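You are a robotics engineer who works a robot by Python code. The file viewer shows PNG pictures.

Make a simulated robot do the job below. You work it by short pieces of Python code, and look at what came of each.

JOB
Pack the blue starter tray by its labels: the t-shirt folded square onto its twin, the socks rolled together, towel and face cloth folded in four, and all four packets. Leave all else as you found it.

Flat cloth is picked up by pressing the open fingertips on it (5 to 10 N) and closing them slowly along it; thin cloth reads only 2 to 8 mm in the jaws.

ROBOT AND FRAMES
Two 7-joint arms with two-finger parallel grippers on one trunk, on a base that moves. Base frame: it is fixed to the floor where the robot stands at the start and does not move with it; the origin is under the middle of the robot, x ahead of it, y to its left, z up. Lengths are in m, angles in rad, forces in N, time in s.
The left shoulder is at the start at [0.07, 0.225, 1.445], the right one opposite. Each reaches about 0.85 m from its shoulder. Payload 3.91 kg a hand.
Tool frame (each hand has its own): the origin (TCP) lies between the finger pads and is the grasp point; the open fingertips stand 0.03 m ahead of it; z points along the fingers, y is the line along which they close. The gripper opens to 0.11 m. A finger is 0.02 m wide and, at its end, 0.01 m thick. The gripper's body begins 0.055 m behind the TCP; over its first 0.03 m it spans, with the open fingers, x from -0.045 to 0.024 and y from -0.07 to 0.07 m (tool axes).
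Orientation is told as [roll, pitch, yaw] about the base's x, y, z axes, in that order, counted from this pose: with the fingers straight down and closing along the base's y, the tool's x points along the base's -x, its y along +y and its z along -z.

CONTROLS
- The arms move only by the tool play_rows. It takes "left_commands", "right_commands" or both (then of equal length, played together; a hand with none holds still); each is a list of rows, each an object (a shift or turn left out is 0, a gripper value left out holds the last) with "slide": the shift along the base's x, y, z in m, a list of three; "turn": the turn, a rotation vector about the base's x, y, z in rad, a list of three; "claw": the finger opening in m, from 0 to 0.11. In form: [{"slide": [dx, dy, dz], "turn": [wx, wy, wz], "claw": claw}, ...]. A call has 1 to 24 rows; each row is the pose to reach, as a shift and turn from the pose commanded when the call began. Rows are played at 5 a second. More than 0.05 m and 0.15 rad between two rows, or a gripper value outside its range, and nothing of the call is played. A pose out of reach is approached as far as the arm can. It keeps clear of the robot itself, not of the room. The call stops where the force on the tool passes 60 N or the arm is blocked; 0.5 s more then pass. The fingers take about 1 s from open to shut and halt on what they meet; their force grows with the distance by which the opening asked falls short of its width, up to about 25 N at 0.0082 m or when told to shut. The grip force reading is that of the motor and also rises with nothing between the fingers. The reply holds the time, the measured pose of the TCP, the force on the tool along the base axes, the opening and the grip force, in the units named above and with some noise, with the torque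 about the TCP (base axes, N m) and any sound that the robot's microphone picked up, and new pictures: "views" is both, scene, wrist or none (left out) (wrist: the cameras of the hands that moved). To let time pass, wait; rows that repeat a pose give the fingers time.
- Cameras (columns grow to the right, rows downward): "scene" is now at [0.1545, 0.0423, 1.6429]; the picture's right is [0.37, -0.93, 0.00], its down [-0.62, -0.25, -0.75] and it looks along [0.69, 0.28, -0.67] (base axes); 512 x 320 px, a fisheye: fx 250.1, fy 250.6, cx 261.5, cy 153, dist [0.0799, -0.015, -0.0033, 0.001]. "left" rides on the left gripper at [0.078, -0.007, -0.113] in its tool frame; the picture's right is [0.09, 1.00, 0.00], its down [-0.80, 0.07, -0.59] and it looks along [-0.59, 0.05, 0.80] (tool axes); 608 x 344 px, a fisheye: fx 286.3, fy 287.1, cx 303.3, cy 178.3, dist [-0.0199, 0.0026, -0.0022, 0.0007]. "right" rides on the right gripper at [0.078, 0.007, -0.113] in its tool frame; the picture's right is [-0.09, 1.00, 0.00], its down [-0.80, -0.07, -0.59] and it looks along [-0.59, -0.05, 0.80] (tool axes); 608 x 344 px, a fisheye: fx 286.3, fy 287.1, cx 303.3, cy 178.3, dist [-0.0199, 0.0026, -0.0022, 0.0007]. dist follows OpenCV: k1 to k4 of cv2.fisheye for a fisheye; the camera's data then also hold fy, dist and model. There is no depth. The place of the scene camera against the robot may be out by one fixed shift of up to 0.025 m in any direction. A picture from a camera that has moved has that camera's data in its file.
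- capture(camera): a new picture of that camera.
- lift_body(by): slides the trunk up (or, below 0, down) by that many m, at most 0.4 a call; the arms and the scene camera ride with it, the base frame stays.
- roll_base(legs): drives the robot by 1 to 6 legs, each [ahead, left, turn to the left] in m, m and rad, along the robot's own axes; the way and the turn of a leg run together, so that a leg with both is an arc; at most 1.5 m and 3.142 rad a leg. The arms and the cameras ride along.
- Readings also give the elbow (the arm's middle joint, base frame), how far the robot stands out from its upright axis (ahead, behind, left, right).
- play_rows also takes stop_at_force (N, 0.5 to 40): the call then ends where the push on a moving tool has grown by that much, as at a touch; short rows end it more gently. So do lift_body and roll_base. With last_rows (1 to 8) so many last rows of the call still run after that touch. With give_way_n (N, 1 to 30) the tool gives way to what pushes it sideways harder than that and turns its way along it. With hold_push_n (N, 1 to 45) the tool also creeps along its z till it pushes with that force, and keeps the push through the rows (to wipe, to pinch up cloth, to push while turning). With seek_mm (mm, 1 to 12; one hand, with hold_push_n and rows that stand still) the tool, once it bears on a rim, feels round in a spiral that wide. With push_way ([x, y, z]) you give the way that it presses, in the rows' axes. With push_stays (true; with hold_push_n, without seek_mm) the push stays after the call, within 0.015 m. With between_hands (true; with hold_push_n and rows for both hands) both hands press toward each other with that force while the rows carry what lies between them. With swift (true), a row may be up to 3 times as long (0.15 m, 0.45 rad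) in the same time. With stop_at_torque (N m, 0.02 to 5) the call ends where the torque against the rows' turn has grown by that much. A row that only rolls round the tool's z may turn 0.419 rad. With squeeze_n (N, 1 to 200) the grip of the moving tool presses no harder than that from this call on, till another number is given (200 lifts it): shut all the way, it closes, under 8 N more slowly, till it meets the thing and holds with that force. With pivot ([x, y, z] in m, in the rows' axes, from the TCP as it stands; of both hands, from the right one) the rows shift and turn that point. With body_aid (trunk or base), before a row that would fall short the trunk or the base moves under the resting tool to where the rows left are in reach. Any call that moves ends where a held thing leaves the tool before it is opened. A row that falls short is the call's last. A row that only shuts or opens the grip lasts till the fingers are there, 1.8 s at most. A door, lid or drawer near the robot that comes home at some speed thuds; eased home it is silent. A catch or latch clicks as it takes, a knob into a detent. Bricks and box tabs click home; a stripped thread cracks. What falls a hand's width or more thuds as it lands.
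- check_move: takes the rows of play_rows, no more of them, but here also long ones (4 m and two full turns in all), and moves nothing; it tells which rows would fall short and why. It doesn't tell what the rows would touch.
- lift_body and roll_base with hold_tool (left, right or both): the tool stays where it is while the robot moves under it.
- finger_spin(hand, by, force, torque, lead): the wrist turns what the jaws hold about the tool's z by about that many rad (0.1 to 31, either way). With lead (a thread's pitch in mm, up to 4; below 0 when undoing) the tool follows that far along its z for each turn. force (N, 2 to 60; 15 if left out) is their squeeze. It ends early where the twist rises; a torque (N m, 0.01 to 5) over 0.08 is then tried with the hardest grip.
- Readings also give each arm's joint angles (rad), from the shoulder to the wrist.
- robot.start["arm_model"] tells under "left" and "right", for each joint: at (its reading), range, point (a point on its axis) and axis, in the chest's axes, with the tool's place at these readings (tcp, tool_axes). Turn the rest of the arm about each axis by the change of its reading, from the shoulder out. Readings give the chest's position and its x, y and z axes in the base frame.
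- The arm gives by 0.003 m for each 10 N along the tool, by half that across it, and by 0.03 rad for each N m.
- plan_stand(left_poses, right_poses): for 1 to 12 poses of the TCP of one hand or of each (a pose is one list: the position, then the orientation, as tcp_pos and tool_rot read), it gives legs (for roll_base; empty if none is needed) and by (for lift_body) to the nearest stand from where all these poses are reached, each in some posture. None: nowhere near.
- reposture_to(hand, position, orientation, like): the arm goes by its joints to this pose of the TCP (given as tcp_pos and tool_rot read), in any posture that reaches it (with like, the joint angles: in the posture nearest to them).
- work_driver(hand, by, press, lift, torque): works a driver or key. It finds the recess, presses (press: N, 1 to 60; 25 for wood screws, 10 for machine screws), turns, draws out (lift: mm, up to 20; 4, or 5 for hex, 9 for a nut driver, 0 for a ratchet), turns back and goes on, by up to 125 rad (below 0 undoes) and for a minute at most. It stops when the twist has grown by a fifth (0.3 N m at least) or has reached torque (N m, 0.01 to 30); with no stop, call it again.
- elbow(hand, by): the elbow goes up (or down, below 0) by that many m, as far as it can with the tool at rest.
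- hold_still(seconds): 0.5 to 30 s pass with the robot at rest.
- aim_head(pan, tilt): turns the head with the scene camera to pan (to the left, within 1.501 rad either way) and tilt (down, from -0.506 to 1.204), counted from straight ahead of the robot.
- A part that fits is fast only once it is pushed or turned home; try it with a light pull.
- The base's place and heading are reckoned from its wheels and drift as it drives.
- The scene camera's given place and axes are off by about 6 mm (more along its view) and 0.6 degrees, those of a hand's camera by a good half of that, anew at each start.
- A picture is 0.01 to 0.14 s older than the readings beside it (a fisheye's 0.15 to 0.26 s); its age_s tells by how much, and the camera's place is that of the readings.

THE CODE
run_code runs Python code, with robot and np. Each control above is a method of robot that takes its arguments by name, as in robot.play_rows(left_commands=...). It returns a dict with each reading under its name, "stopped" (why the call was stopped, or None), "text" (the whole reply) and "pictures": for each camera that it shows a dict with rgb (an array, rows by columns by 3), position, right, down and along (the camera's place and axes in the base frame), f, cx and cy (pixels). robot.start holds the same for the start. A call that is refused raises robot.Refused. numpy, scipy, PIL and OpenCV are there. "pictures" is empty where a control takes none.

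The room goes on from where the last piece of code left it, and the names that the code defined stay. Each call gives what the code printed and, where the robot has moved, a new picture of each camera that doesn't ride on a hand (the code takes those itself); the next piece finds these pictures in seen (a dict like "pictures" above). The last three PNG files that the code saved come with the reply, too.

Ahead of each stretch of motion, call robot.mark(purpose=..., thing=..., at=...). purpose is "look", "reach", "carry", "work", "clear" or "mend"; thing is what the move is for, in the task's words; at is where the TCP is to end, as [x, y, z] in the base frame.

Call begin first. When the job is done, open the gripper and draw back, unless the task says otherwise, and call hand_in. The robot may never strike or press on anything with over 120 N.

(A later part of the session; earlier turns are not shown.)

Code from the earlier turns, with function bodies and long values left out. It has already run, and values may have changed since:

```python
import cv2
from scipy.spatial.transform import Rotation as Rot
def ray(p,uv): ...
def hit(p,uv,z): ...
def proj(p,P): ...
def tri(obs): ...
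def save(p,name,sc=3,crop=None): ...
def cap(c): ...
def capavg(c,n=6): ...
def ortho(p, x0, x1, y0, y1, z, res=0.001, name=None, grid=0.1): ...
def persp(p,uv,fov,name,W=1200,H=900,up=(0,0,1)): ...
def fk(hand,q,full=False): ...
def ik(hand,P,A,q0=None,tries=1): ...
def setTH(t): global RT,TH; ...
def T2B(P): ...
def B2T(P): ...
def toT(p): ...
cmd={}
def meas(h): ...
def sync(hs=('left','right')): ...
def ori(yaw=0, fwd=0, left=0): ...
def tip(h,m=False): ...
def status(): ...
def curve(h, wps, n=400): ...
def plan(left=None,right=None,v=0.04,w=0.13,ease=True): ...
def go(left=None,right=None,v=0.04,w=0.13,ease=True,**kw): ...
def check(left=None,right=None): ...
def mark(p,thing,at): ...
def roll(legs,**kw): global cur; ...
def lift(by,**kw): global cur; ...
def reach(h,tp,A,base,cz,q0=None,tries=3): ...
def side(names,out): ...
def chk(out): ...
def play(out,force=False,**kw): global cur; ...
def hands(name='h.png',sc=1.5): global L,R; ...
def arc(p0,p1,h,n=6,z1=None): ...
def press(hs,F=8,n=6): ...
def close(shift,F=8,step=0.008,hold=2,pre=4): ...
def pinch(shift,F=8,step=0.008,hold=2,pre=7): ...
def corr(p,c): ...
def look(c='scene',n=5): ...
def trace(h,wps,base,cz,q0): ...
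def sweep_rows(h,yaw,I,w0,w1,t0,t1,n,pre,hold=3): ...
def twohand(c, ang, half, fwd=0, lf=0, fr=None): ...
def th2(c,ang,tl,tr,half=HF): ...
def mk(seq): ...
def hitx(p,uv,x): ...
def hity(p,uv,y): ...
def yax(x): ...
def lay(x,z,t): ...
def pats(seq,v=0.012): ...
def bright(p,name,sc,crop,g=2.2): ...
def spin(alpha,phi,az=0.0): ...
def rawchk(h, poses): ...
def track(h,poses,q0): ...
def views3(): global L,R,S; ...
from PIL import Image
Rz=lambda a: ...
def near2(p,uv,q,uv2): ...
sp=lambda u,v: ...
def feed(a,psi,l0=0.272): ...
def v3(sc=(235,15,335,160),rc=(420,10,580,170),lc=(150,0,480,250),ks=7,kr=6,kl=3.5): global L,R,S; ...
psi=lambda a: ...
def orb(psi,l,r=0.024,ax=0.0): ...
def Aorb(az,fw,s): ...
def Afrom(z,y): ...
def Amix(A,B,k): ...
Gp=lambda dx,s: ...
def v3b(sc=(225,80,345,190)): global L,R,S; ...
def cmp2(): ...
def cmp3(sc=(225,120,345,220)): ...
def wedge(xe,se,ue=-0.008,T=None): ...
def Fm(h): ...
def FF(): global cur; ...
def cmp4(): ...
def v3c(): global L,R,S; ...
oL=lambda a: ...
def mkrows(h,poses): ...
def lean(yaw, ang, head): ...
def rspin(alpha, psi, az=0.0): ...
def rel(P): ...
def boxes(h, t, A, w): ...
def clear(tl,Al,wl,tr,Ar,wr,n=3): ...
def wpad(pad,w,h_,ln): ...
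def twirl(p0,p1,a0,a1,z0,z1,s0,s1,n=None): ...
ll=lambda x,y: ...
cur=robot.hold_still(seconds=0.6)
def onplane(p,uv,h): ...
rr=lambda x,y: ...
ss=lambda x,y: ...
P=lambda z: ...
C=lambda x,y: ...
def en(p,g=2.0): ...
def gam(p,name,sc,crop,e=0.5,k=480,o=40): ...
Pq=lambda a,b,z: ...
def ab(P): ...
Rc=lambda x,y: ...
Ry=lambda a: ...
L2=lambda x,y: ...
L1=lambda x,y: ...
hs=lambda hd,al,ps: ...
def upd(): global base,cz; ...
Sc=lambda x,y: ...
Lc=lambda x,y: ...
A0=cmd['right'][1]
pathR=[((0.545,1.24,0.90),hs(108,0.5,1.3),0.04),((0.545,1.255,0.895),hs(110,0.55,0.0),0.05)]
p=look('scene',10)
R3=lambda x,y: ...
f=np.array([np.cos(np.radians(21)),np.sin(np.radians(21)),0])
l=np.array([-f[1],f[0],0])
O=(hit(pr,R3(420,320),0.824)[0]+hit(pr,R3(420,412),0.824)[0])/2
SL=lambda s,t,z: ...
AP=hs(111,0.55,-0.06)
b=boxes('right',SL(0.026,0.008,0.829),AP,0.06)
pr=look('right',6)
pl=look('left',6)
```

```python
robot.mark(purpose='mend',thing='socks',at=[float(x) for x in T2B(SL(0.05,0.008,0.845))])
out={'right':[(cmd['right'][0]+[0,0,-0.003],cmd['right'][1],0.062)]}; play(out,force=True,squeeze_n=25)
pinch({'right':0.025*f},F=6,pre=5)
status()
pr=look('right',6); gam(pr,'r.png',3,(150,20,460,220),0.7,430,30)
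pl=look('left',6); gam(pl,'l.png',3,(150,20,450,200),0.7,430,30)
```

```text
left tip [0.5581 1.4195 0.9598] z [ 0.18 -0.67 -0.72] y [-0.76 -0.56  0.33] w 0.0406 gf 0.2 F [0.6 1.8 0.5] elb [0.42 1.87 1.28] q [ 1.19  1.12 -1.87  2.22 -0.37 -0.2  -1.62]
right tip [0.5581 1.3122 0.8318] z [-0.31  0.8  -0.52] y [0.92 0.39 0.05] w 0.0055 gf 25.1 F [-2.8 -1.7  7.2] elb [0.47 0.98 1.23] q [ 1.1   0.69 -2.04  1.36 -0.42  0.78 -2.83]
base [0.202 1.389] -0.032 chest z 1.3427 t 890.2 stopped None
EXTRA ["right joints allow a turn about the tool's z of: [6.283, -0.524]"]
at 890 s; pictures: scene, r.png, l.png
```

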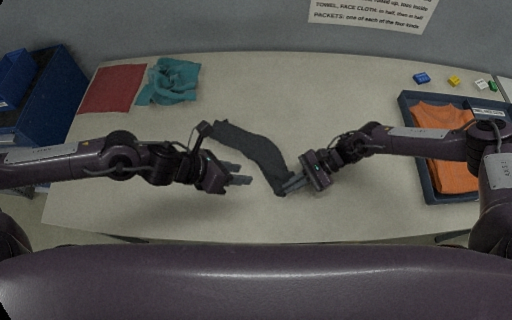

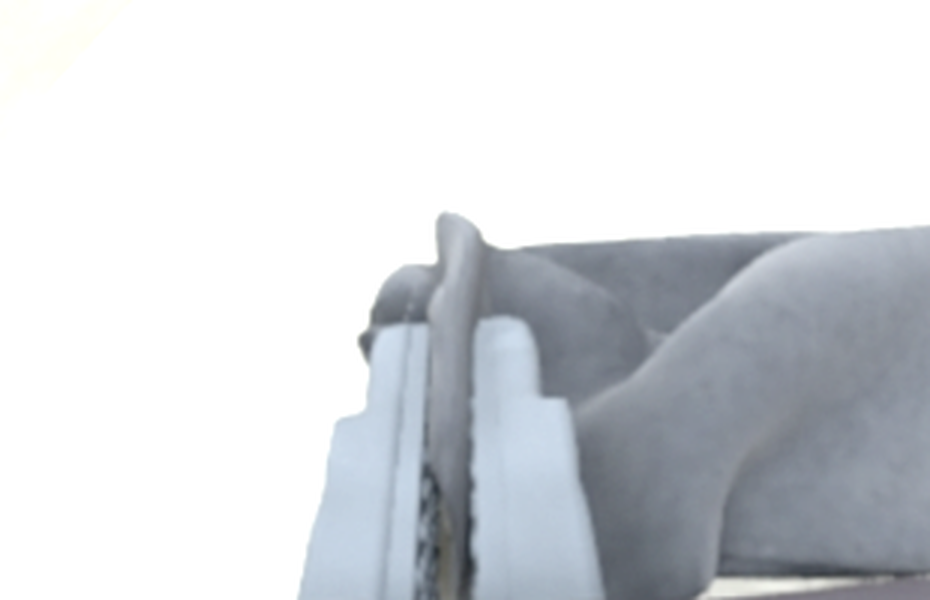

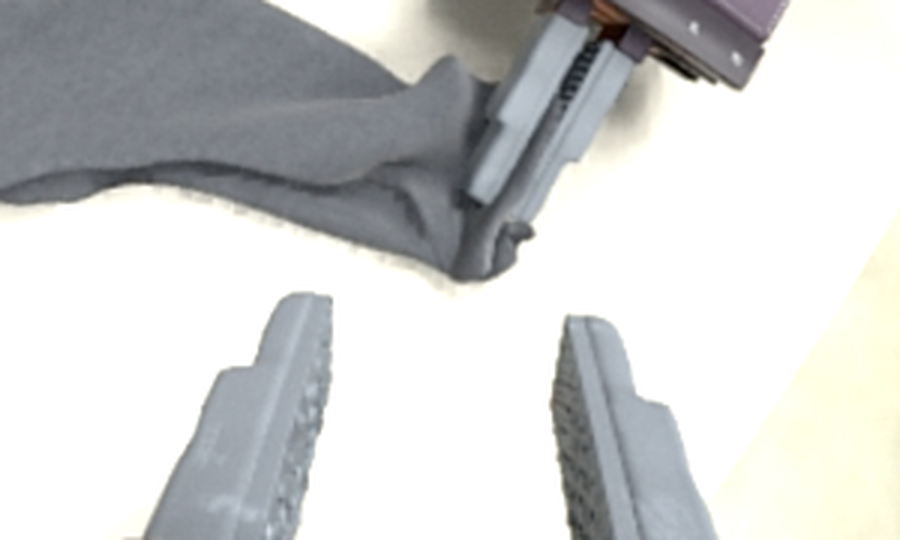

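```python
pathR=[(SL(0.05,0.008,0.86),hs(113,0.42,0.1),0.0),(SL(0.055,0.012,0.885),hs(118,0.25,0.8),0.0),(SL(0.06,0.014,0.90),hs(122,0.15,1.6),0.0),(SL(0.068,0.014,0.912),hs(124,0.12,2.4),0.0)]
for x in pathR: b=boxes('right',x[0],x[1],0.006); print({k:round(b[k][:,2].min(),3) for k in b},clear(tip('left'),cmd['left'][1],0.04,x[0],x[1],0.006,1))
mark('mend','socks',pathR[-1][0])
go(right=pathR,v=0.015,w=0.14)
status()
p=look('scene',8); gam(p,'s.png',7,(200,110,350,225),0.8,800,70)
pl=look('left',8); gam(pl,'l.png',2.5,(60,0,450,200),0.7,430,30)
pr=look('right',6); gam(pr,'r.png',2.5,(120,0,480,220),0.7,430,30)
```

```text
{'f1': np.float64(0.85), 'f2': np.float64(0.851), 'body': np.float64(0.847), 'wrist': np.float64(0.875), 'cam': np.float64(0.968)} [(0.133, 'Lf1', 'Rf1')]
{'f1': np.float64(0.869), 'f2': np.float64(0.88), 'body': np.float64(0.827), 'wrist': np.float64(0.864), 'cam': np.float64(0.945)} [(0.108, 'Lf1', 'Rf2')]
{'f1': np.float64(0.884), 'f2': np.float64(0.903), 'body': np.float64(0.843), 'wrist': np.float64(0.879), 'cam': np.float64(0.898)} [(0.098, 'Lf1', 'Rf2')]
{'f1': np.float64(0.893), 'f2': np.float64(0.907), 'body': np.float64(0.858), 'wrist': np.float64(0.872), 'cam': np.float64(0.842)} [(0.09, 'Lf1', 'Rf2')]
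left tip [0.5582 1.4198 0.9597] z [ 0.18 -0.67 -0.72] y [-0.76 -0.56  0.33] w 0.0406 gf 0.0 F [-0.1  1.5 -1.9] elb [0.42 1.87 1.28] q [ 1.19  1.12 -1.88  2.23 -0.37 -0.2  -1.62]
right tip [0.573  1.3243 0.9115] z [-0.56  0.82 -0.12] y [-0.57 -0.48 -0.67] w 0.0051 gf 24.3 F [-0.7  0.7  0.1] elb [0.52 1.09 1.2 ] q [ 1.11  0.26 -2.12  0.72 -1.22  1.59 -1.17]
base [0.202 1.389] -0.032 chest z 1.3432 t 895.2 stopped None
EXTRA ["right joints allow a turn about the tool's z of: [3.142, -4.014]"]
at 895 s; pictures: scene, s.png, l.png, r.png
```

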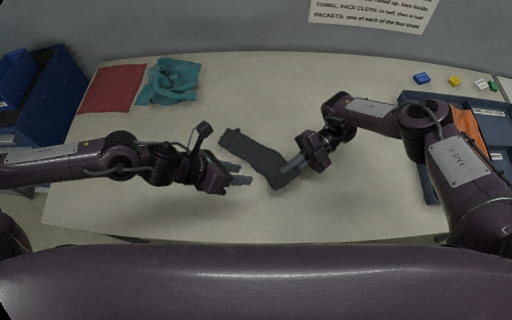

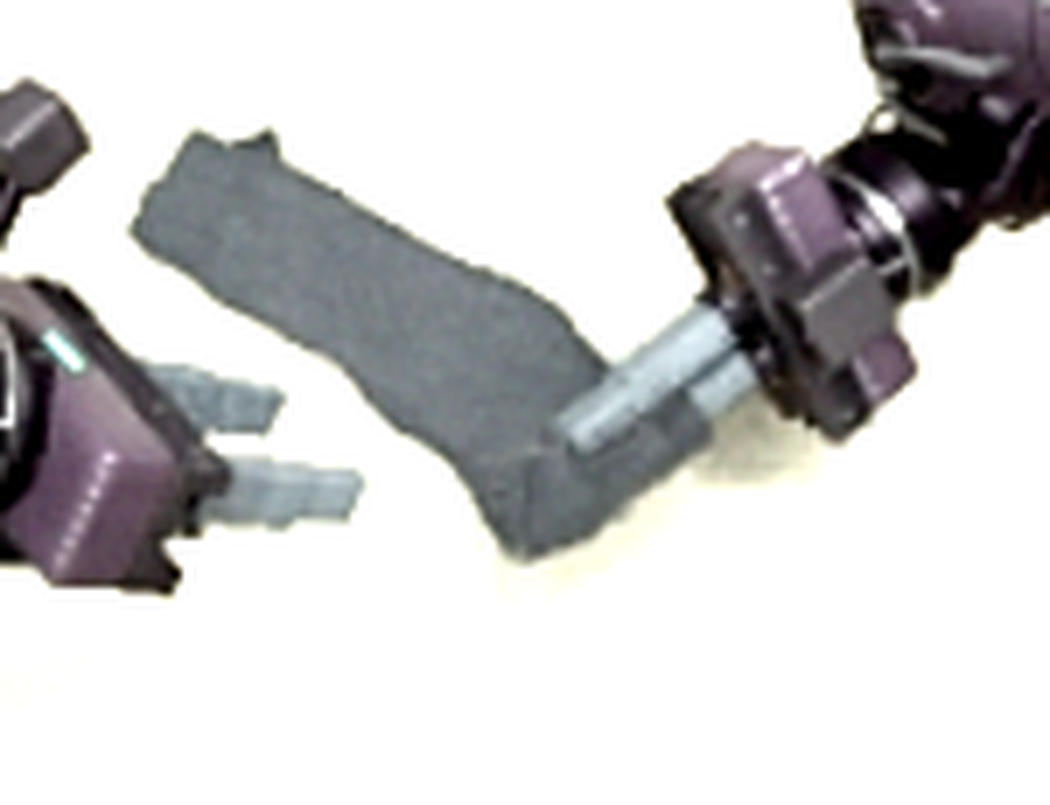

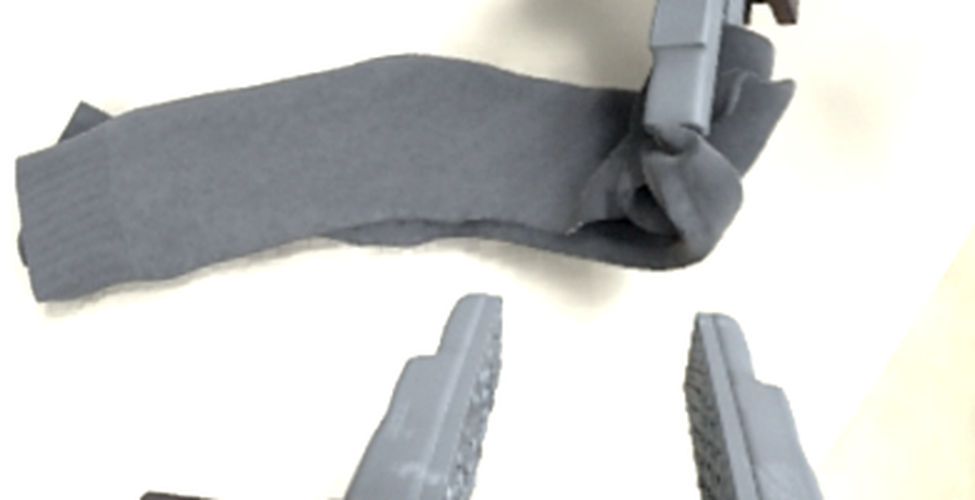

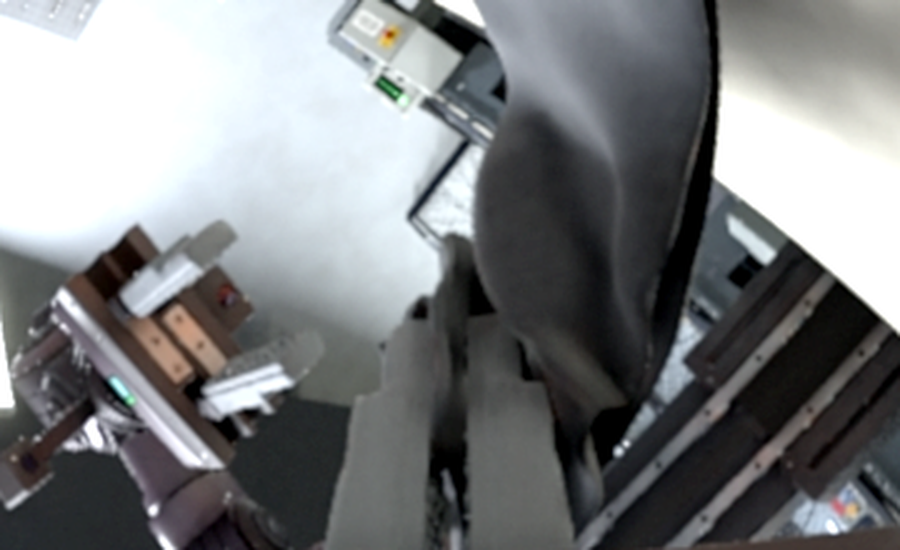

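```python
pathR=[(SL(0.078,0.014,0.916),hs(123,0.12,3.3),0.0),(SL(0.09,0.014,0.908),hs(122,0.14,4.0),0.0),(SL(0.105,0.014,0.885),hs(121,0.18,4.8),0.0)]
for x in pathR: b=boxes('right',x[0],x[1],0.006); print({k:round(b[k][:,2].min(),3) for k in b},clear(tip('left'),cmd['left'][1],0.04,x[0],x[1],0.006,1))
mark('mend','socks',pathR[-1][0])
go(right=pathR,v=0.015,w=0.14)
status()
p=look('scene',8); gam(p,'s.png',7,(200,110,350,225),0.8,800,70)
pl=look('left',8); gam(pl,'l.png',2.5,(60,0,450,200),0.7,430,30)
pr=look('right',6); gam(pr,'r.png',2.5,(120,0,480,220),0.7,430,30)
```

```text
{'f1': np.float64(0.907), 'f2': np.float64(0.904), 'body': np.float64(0.892), 'wrist': np.float64(0.887), 'cam': np.float64(0.831)} [(0.092, 'Lf1', 'Rf2')]
{'f1': np.float64(0.904), 'f2': np.float64(0.889), 'body': np.float64(0.852), 'wrist': np.float64(0.871), 'cam': np.float64(0.847)} [(0.094, 'Lf1', 'Rf1')]
{'f1': np.float64(0.887), 'f2': np.float64(0.87), 'body': np.float64(0.828), 'wrist': np.float64(0.867), 'cam': np.float64(0.895)} [(0.107, 'Lf2', 'Rf1')]
left tip [0.5584 1.4201 0.9597] z [ 0.18 -0.67 -0.72] y [-0.76 -0.56  0.33] w 0.0406 gf 0.0 F [-0.3  1.1  0.1] elb [0.42 1.87 1.28] q [ 1.19  1.12 -1.88  2.23 -0.37 -0.2  -1.62]
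right tip [0.608  1.3383 0.8841] z [-0.51  0.84 -0.18] y [-0.02  0.2   0.98] w 0.0047 gf 25.4 F [-1.8  1.2  2. ] elb [0.52 1.13 1.18] q [ 1.05  0.14 -2.14  0.48 -1.07  1.64  1.38]
base [0.202 1.389] -0.032 chest z 1.3427 t 899.6 stopped None
EXTRA ["right joints allow a turn about the tool's z of: [0.873, -5.76]"]
at 900 s; pictures: scene, s.png, l.png, r.png
```

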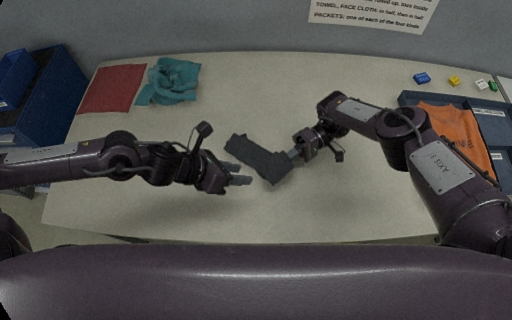

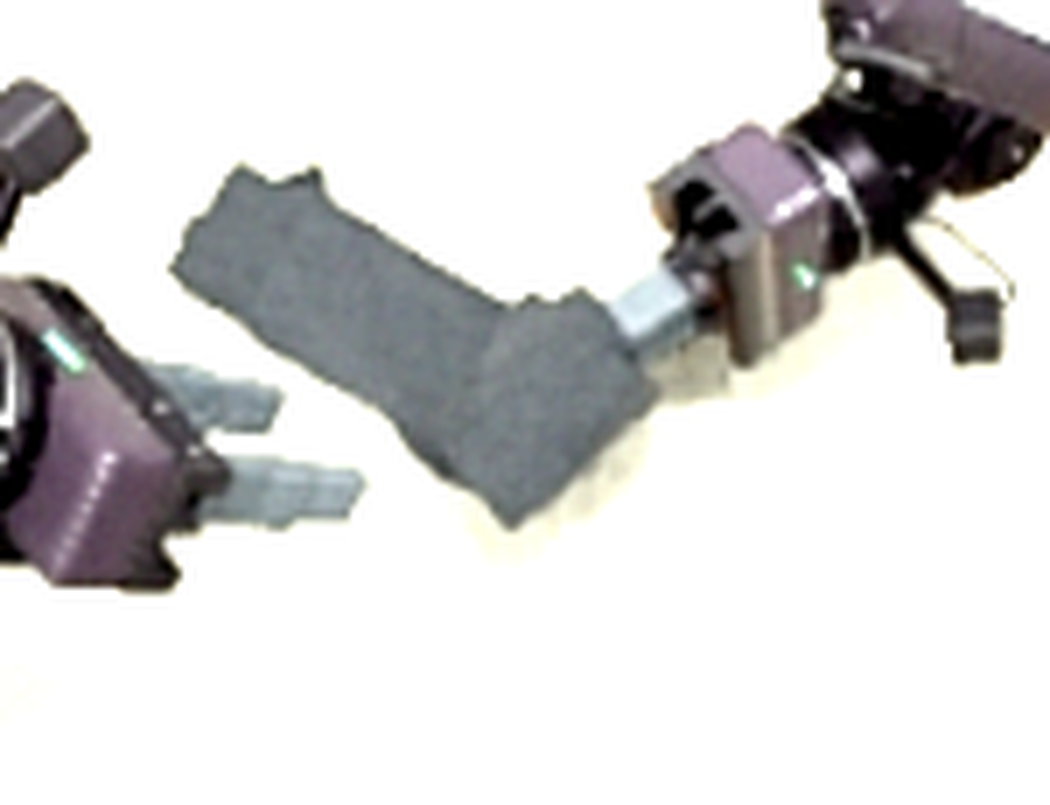

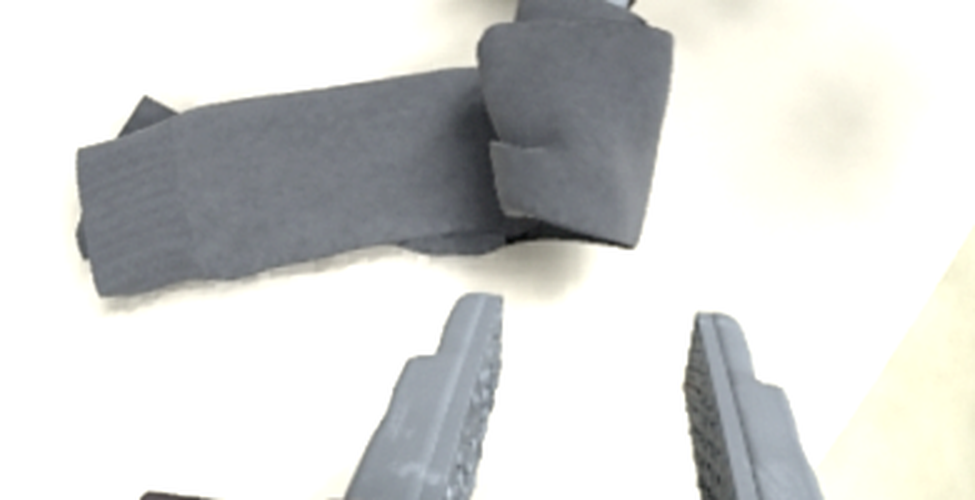

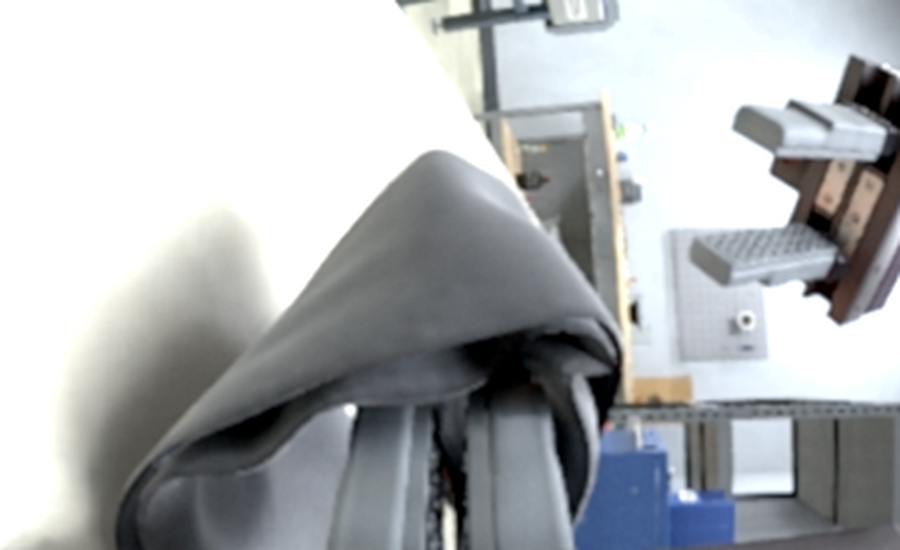

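```python
pathR=[(SL(0.112,0.014,0.868),hs(121,0.25,5.5),0.0),(SL(0.12,0.014,0.85),hs(121,0.32,6.25),0.0)]
for x in pathR: b=boxes('right',x[0],x[1],0.006); print({k:round(b[k][:,2].min(),3) for k in b})
pl_=plan(None,pathR,v=0.012,w=0.14); t=chk(pl_); print(t)
if 'every row is in reach' in t:
    mark('mend','socks',pathR[-1][0]); play(pl_); status()
    p=look('scene',8); gam(p,'s.png',7,(200,110,350,225),0.8,800,70)
    pl=look('left',8); gam(pl,'l.png',2.5,(60,0,450,200),0.7,430,30)
    pr=look('right',6); gam(pr,'r.png',2.5,(120,0,480,220),0.7,430,30)
```

```text
{'f1': np.float64(0.863), 'f2': np.float64(0.852), 'body': np.float64(0.81), 'wrist': np.float64(0.847), 'cam': np.float64(0.929)}
{'f1': np.float64(0.841), 'f2': np.float64(0.84), 'body': np.float64(0.832), 'wrist': np.float64(0.853), 'cam': np.float64(0.949)}
every row is in reach
left tip [0.5582 1.42   0.9597] z [ 0.18 -0.67 -0.72] y [-0.76 -0.56  0.33] w 0.0406 gf 0.1 F [0.1 0.5 0.7] elb [0.42 1.87 1.28] q [ 1.19  1.12 -1.88  2.23 -0.37 -0.2  -1.62]
right tip [0.6221 1.3433 0.8487] z [-0.49  0.81 -0.32] y [0.85 0.52 0.03] w 0.0047 gf 24.9 F [-2.9  1.   2. ] elb [0.51 1.16 1.17] q [ 1.    0.04 -2.19  0.29 -1.    1.59  2.9 ]
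base [0.202 1.389] -0.032 chest z 1.3427 t 902.5 stopped None
EXTRA ["right joints allow a turn about the tool's z of: [0.0, -6.283]"]
at 905 s; pictures: scene, s.png, l.png, r.png
```

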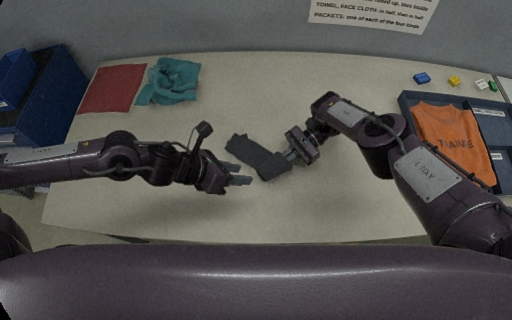

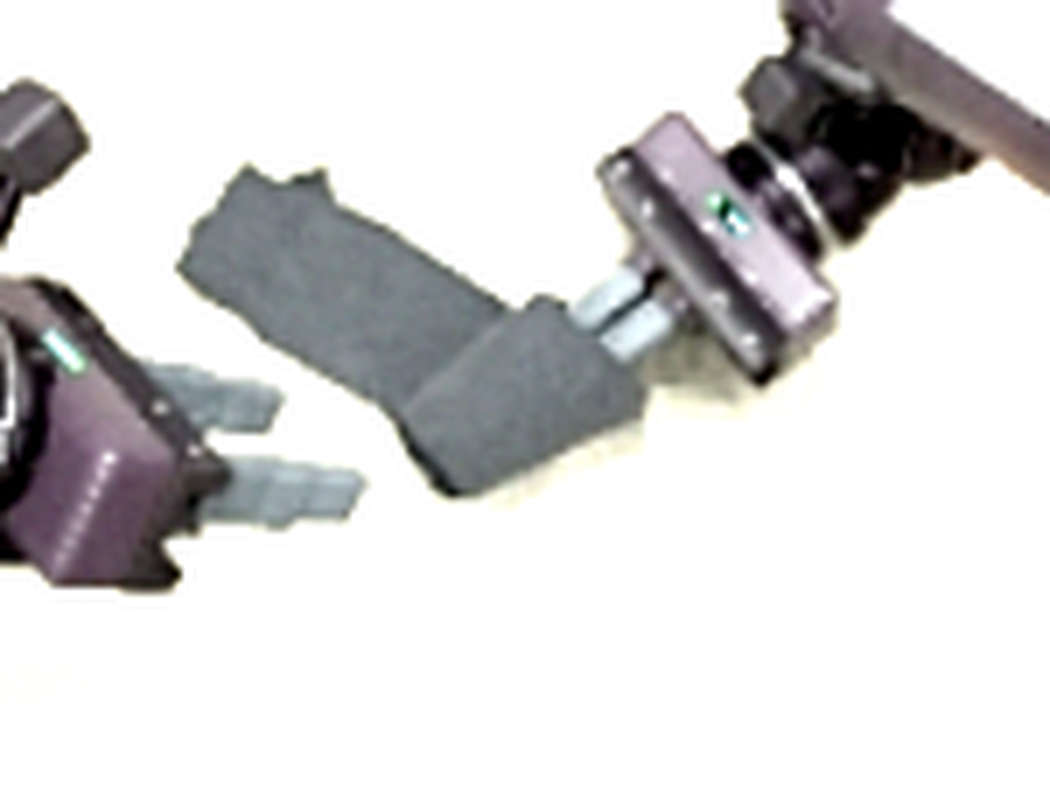

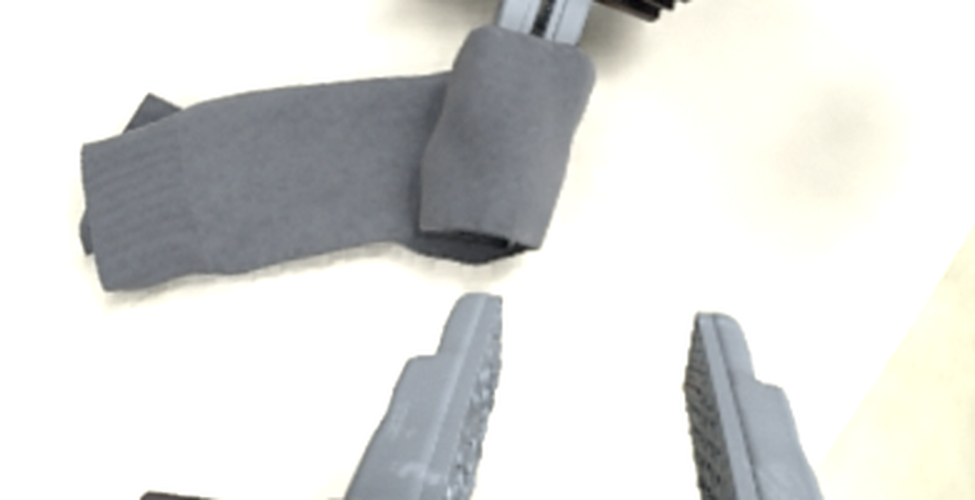

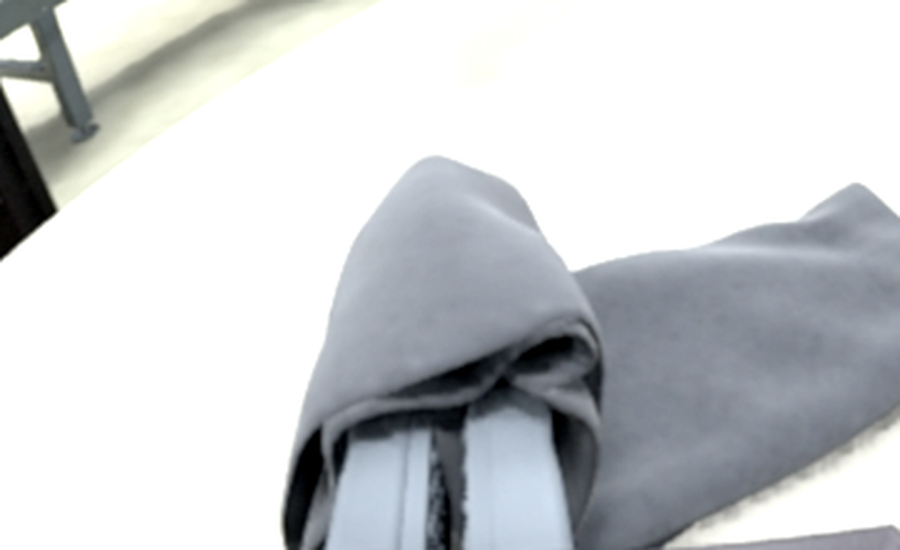

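```python
pl=look('left',12); p=look('scene',12)
Lq=lambda x,y:(60+x/2.5-0.5,y/2.5-0.5)
for nm,a,z in [('cuff R',(83,146),0.832),('cuff L',(105,291),0.828),('B end',(80,245),0.824),('B corner',(150,95),0.825),('front L',(410,243),0.826),('front R',(452,72),0.826),('roll LF',(421,230),0.86),('roll LR',(542,247),0.85),('roll RR',(595,65),0.85),('roll RF',(465,33),0.87)]:
    print(nm,np.round(hit(pl,Lq(*a),z)[0],3))
ortho(en(p,1.9),0.52,0.82,1.25,1.6,0.83,0.0004,'o.png',0.05)
```

```text
cuff R [0.765 1.458 0.832]
cuff L [0.708 1.492 0.828]
B end [0.734 1.487 0.824]
B corner [0.764 1.422 0.825]
front L [0.627 1.391 0.826]
front R [0.674 1.318 0.826]
roll LF [0.623 1.395 0.86 ]
roll LR [0.586 1.362 0.85 ]
roll RR [0.629 1.279 0.85 ]
roll RF [0.671 1.327 0.87 ]
at 906 s; pictures: o.png
```

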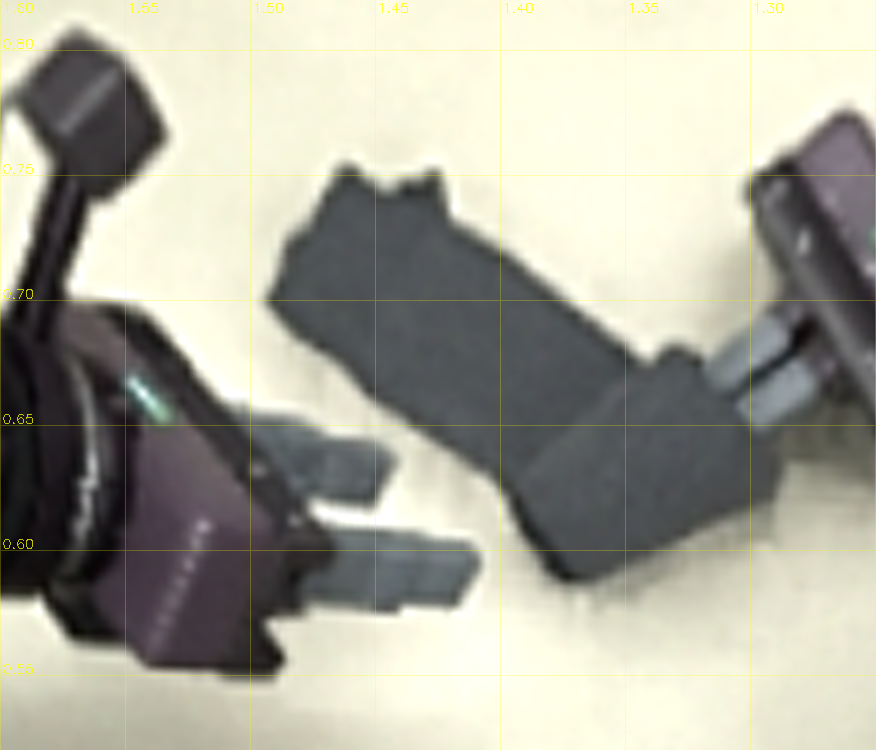

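```python
g=np.array([np.cos(np.radians(55)),np.sin(np.radians(55)),0]); gl=np.array([-g[1],g[0],0])
CE=np.array([0.735,1.477,0])
AC=hs(-35,1.2,0)
T0=CE-0.014*g+[0,0,0.832]
def leanabout(A,ang,hd):  # tilt the fingers toward heading hd (deg) by ang
    h=np.radians(hd); return Rot.from_rotvec([ang*np.sin(h),-ang*np.cos(h),0]).as_matrix()@A
M=np.array([0.625,1.342,0]); r_=np.array([np.cos(np.radians(31)),np.sin(np.radians(31)),0]); rl=np.array([-r_[1],r_[0],0])
wrap=[(M+0.115*np.array([np.cos(0.85),np.sin(0.85),0])+[0,0,0.875],leanabout(hs(-42,1.2,0),-0.1,48),0.0),(M+0.06*r_+0.012*rl+[0,0,0.925],leanabout(hs(-55,1.15,0),0.1,35),0.0),(M+0.0*r_+0.006*rl+[0,0,0.918],leanabout(hs(-62,1.15,0),0.35,28),0.0),(M-0.045*r_+0.004*rl+[0,0,0.885],leanabout(hs(-66,1.15,0),0.6,24),0.0)]
for r in track('left',[(T0+[0,0,0.04],AC),(T0,AC)]+[x[:2] for x in wrap],cur['left_joint angles']): print(np.round(r[0],2),round(r[1],4),np.round(r[2],2))
for x in wrap: print(clear(x[0],x[1],0.008,tip('right'),cmd['right'][1],0.005,2))
mark('mend','socks',T0)
go(left=[((0.65,1.45,0.93),hs(-52,1.05,-0.2),0.04),(T0+[-0.004,0.006,0.035],AC,0.042)],v=0.03)
status()
pl=look('left',10)
def over(pl,t,A,w,name,sc=3,crop=(150,20,460,230),gain=1.8):
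    im=cv2.resize(en(pl,gain)['rgb'],None,fx=sc,fy=sc,interpolation=cv2.INTER_CUBIC)
    for s in (-1,1):
        pts=[np.array(t)+A@np.array([a,s*b,0]) for a,b in ((-.01,w/2),(.01,w/2),(.01,w/2+.01),(-.01,w/2+.01))]
        cv2.polylines(im,[((proj(pl,np.array(pts))+0.5)*sc).astype(np.int32)],True,(255,0,0),1)
    Image.fromarray(im[crop[1]*sc:crop[3]*sc,crop[0]*sc:crop[2]*sc]).save(name)
over(pl,T0-[0,0,0.005],AC,0.042,'l.png')
```

```text
[ 1.28  0.63 -1.83  1.6  -0.77 -0.36 -1.31] 0.0 [0.52 1.76 1.27]
[ 1.21  0.59 -1.87  1.5  -0.67 -0.36 -1.37] 0.0 [0.52 1.75 1.25]
[ 1.27  0.61 -1.83  1.62 -0.75 -0.25 -1.37] 0.0 [0.52 1.76 1.26]
[ 1.37  0.54 -1.85  1.83 -0.83 -0.46 -1.4 ] 0.0 [0.54 1.74 1.29]
[ 1.34  0.35 -1.93  1.92 -0.91 -0.83 -1.33] 0.0 [0.56 1.69 1.27]
[ 1.18  0.13 -2.02  1.83 -0.97 -1.2  -1.3 ] 0.0 [0.55 1.62 1.22]
[(0.09, 'Lf1', 'Rf1'), (0.1, 'Lf1', 'Rbody')]
[(0.067, 'Lf1', 'Rf1'), (0.077, 'Lf1', 'Rbody')]
[(0.05, 'Lf1', 'Rf2'), (0.052, 'Lf1', 'Rf1')]
[(0.034, 'Lf2', 'Rf2'), (0.037, 'Lf1', 'Rf2')]
left tip [0.7223 1.4716 0.8667] z [ 0.3  -0.21 -0.93] y [-0.57 -0.82  0.  ] w 0.0406 gf 0.0 F [-1.8  2.7  1.4] elb [0.52 1.77 1.26] q [ 1.27  0.65 -1.84  1.63 -0.76 -0.38 -1.32]
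right tip [0.6221 1.3432 0.8485] z [-0.49  0.81 -0.32] y [0.85 0.52 0.03] w 0.0047 gf 25.4 F [-2.3  0.9  3.1] elb [0.51 1.16 1.17] q [ 1.    0.04 -2.19  0.29 -1.01  1.58  2.89]
base [0.202 1.389] -0.032 chest z 1.3428 t 908.1 stopped None
EXTRA ["left joints allow a turn about the tool's z of: [2.094, -6.283]"]
at 908 s; pictures: scene, l.png
```

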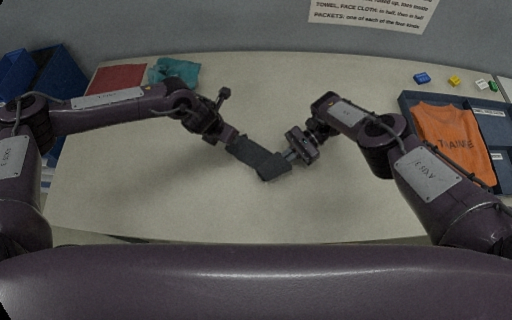

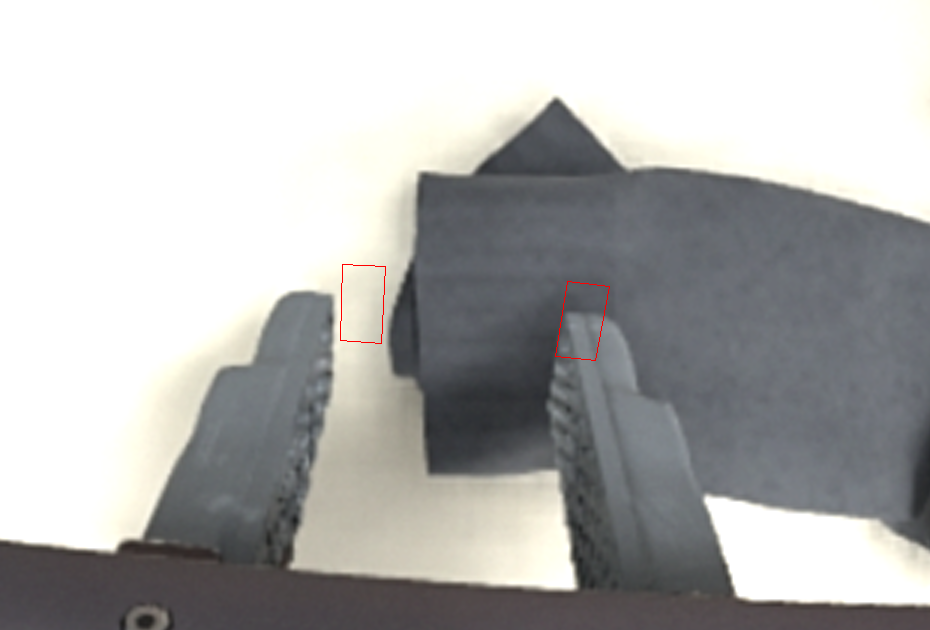

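```python
AC2=leanabout(AC,-0.1,55); T1=T0+0.003*g+0.003*gl
go(left=[(T1+[0,0,0.0],AC2,0.044)],v=0.02,squeeze_n=25)
pinch({'left':-0.017*g},F=6,pre=6)
status()
pl=look('left',6); gam(pl,'l.png',3,(150,20,460,230),0.7,430,30)
pr=look('right',6); gam(pr,'r.png',2.5,(200,0,600,220),0.7,430,30)
```

```text
left tip [0.7167 1.4559 0.8267] z [ 0.24 -0.28 -0.93] y [-0.57 -0.82  0.1 ] w 0.0043 gf 25.2 F [-1.5  2.9  6.7] elb [0.52 1.76 1.24] q [ 1.18  0.61 -1.84  1.51 -0.65 -0.28 -1.38]
right tip [0.6221 1.3432 0.8484] z [-0.49  0.81 -0.32] y [0.85 0.52 0.03] w 0.0047 gf 25.2 F [-2.2  1.   2.7] elb [0.51 1.16 1.17] q [ 1.    0.04 -2.19  0.29 -1.    1.58  2.9 ]
base [0.202 1.389] -0.032 chest z 1.3428 t 912.8 stopped None
EXTRA ["left joints allow a turn about the tool's z of: [2.094, -6.283]"]
at 913 s; pictures: scene, l.png, r.png
```

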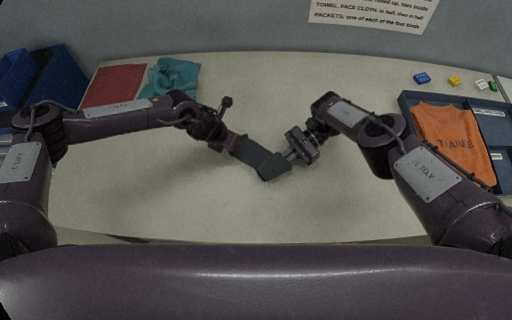

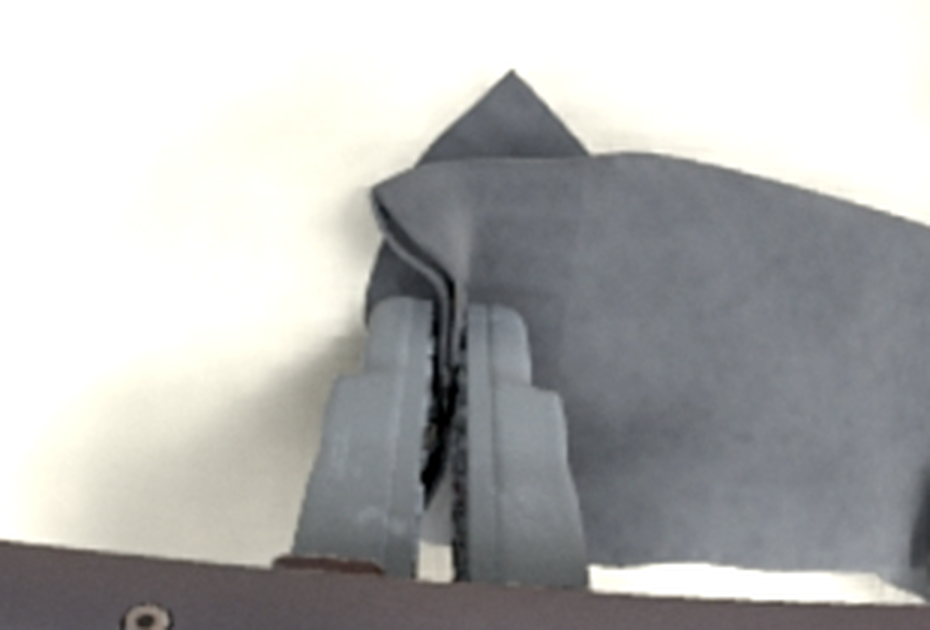

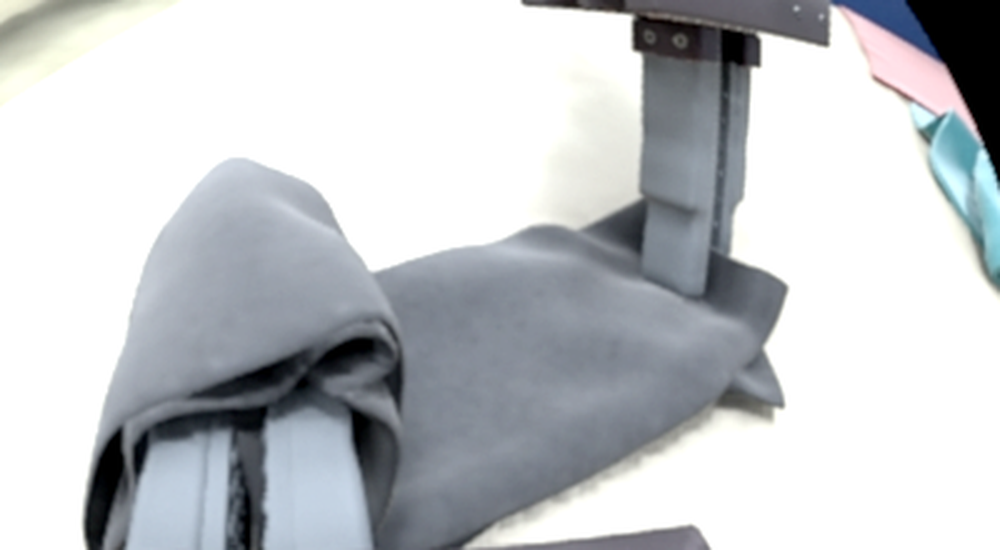

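```python
wrap=[(M+0.125*np.array([np.cos(0.88),np.sin(0.88),0])+[0,0,0.865],leanabout(hs(-40,1.2,0),-0.1,50),0.0),(M+0.08*r_+0.018*rl+[0,0,0.915],leanabout(hs(-52,1.15,0),0.1,38),0.0)]
mark('mend','socks',M-0.04*r_+[0,0,0.88])
go(left=wrap,v=0.02)
status()
pr=look('right',6); gam(pr,'r.png',2.5,(200,0,600,220),0.7,430,30)
p=look('scene',8); gam(p,'s.png',7,(200,110,350,225),0.8,800,70)
```

```text
left tip [0.6826 1.3979 0.9133] z [ 0.32 -0.26 -0.91] y [-0.78 -0.61 -0.1 ] w 0.0043 gf 25.1 F [-0.6  2.3  1.1] elb [0.54 1.75 1.28] q [ 1.34  0.56 -1.84  1.8  -0.82 -0.49 -1.4 ]
right tip [0.6223 1.3428 0.8484] z [-0.49  0.81 -0.32] y [0.85 0.52 0.03] w 0.0047 gf 25.2 F [-2.3  1.   2.7] elb [0.51 1.16 1.17] q [ 1.    0.04 -2.19  0.29 -1.01  1.58  2.89]
base [0.202 1.389] -0.032 chest z 1.3428 t 914.6 stopped None
EXTRA ["left joints allow a turn about the tool's z of: [2.094, -6.283]"]
at 915 s; pictures: scene, r.png, s.png
```

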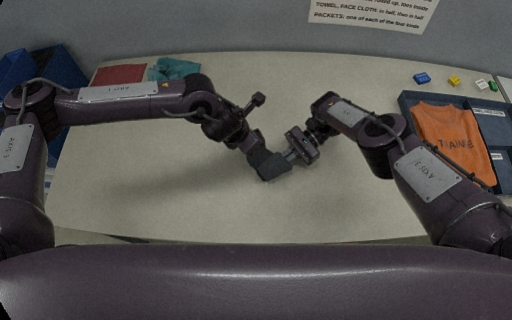

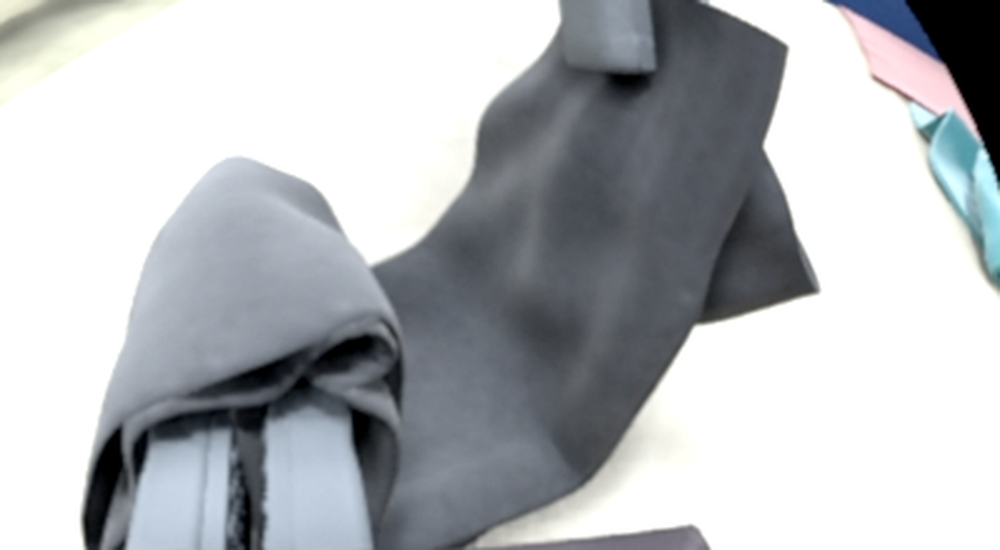

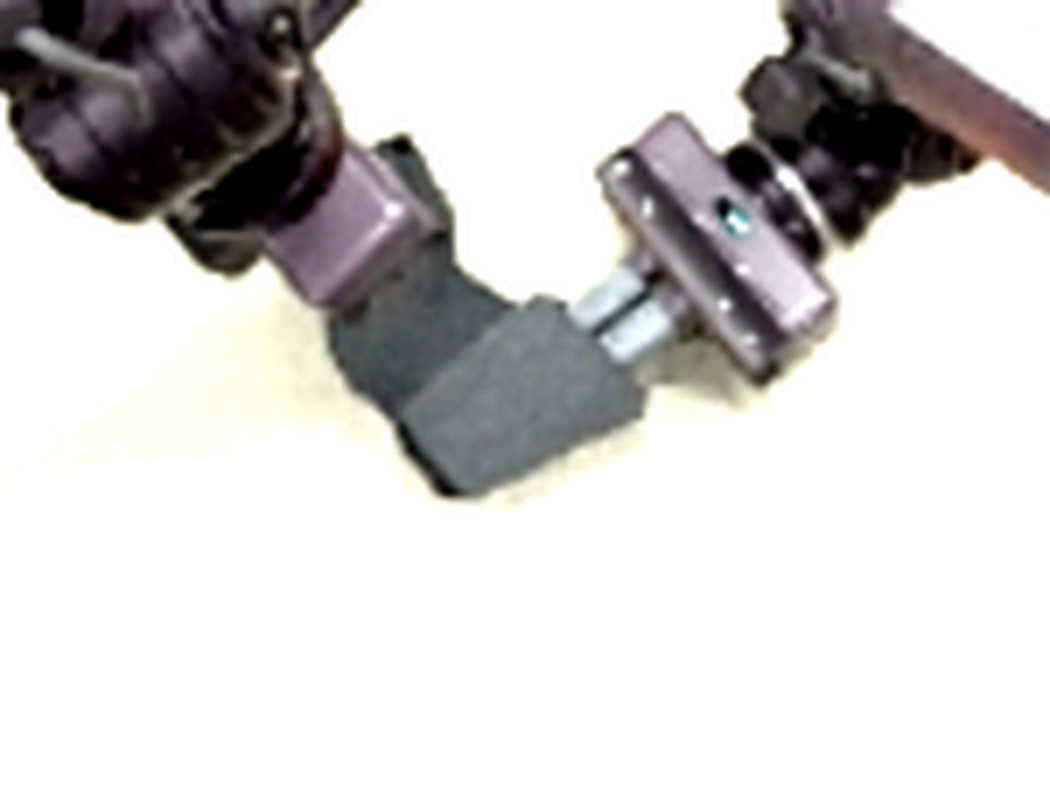

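```python
wrap=[(M+0.03*r_+0.006*rl+[0,0,0.925],leanabout(hs(-60,1.15,0),0.3,30),0.0),(M-0.015*r_+0.0*rl+[0,0,0.905],leanabout(hs(-66,1.15,0),0.55,24),0.0),(M-0.038*r_-0.002*rl+[0,0,0.88],leanabout(hs(-68,1.15,0),0.7,22),0.0)]
for x in wrap:
    b=boxes('left',x[0],x[1],0.03); print(clear(x[0],x[1],0.008,tip('right'),cmd['right'][1],0.005,1),round(b['body'][:,2].min(),3))
go(left=wrap,v=0.015,stop_at_force=8)
status()
pr=look('right',6); gam(pr,'r.png',2.5,(120,0,520,220),0.7,430,30)
pl=look('left',6); gam(pl,'l.png',2.5,(100,20,500,230),0.7,430,30)
p=look('scene',8); gam(p,'s.png',7,(200,110,350,225),0.8,800,70)
```

```text
[(0.056, 'Lf1', 'Rf1')] 0.961
[(0.035, 'Lf1', 'Rf2')] 0.919
[(0.025, 'Lf2', 'Rf2')] 0.88
left tip [0.5922 1.321  0.8774] z [ 0.69 -0.16 -0.7 ] y [-0.71 -0.29 -0.64] w 0.0039 gf 25.0 F [0.2 1.7 1.4] elb [0.55 1.61 1.22] q [ 1.19  0.07 -2.09  1.78 -0.92 -1.28 -1.34]
right tip [0.622  1.3423 0.8484] z [-0.49  0.81 -0.32] y [0.85 0.52 0.03] w 0.0047 gf 24.8 F [-2.4  1.   2.3] elb [0.51 1.16 1.17] q [ 1.    0.04 -2.19  0.29 -1.    1.58  2.9 ]
base [0.202 1.389] -0.032 chest z 1.3428 t 921.9 stopped None
EXTRA ["left joints allow a turn about the tool's z of: [1.396, -6.283]"]
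at 922 s; pictures: scene, r.png, l.png, s.png
```

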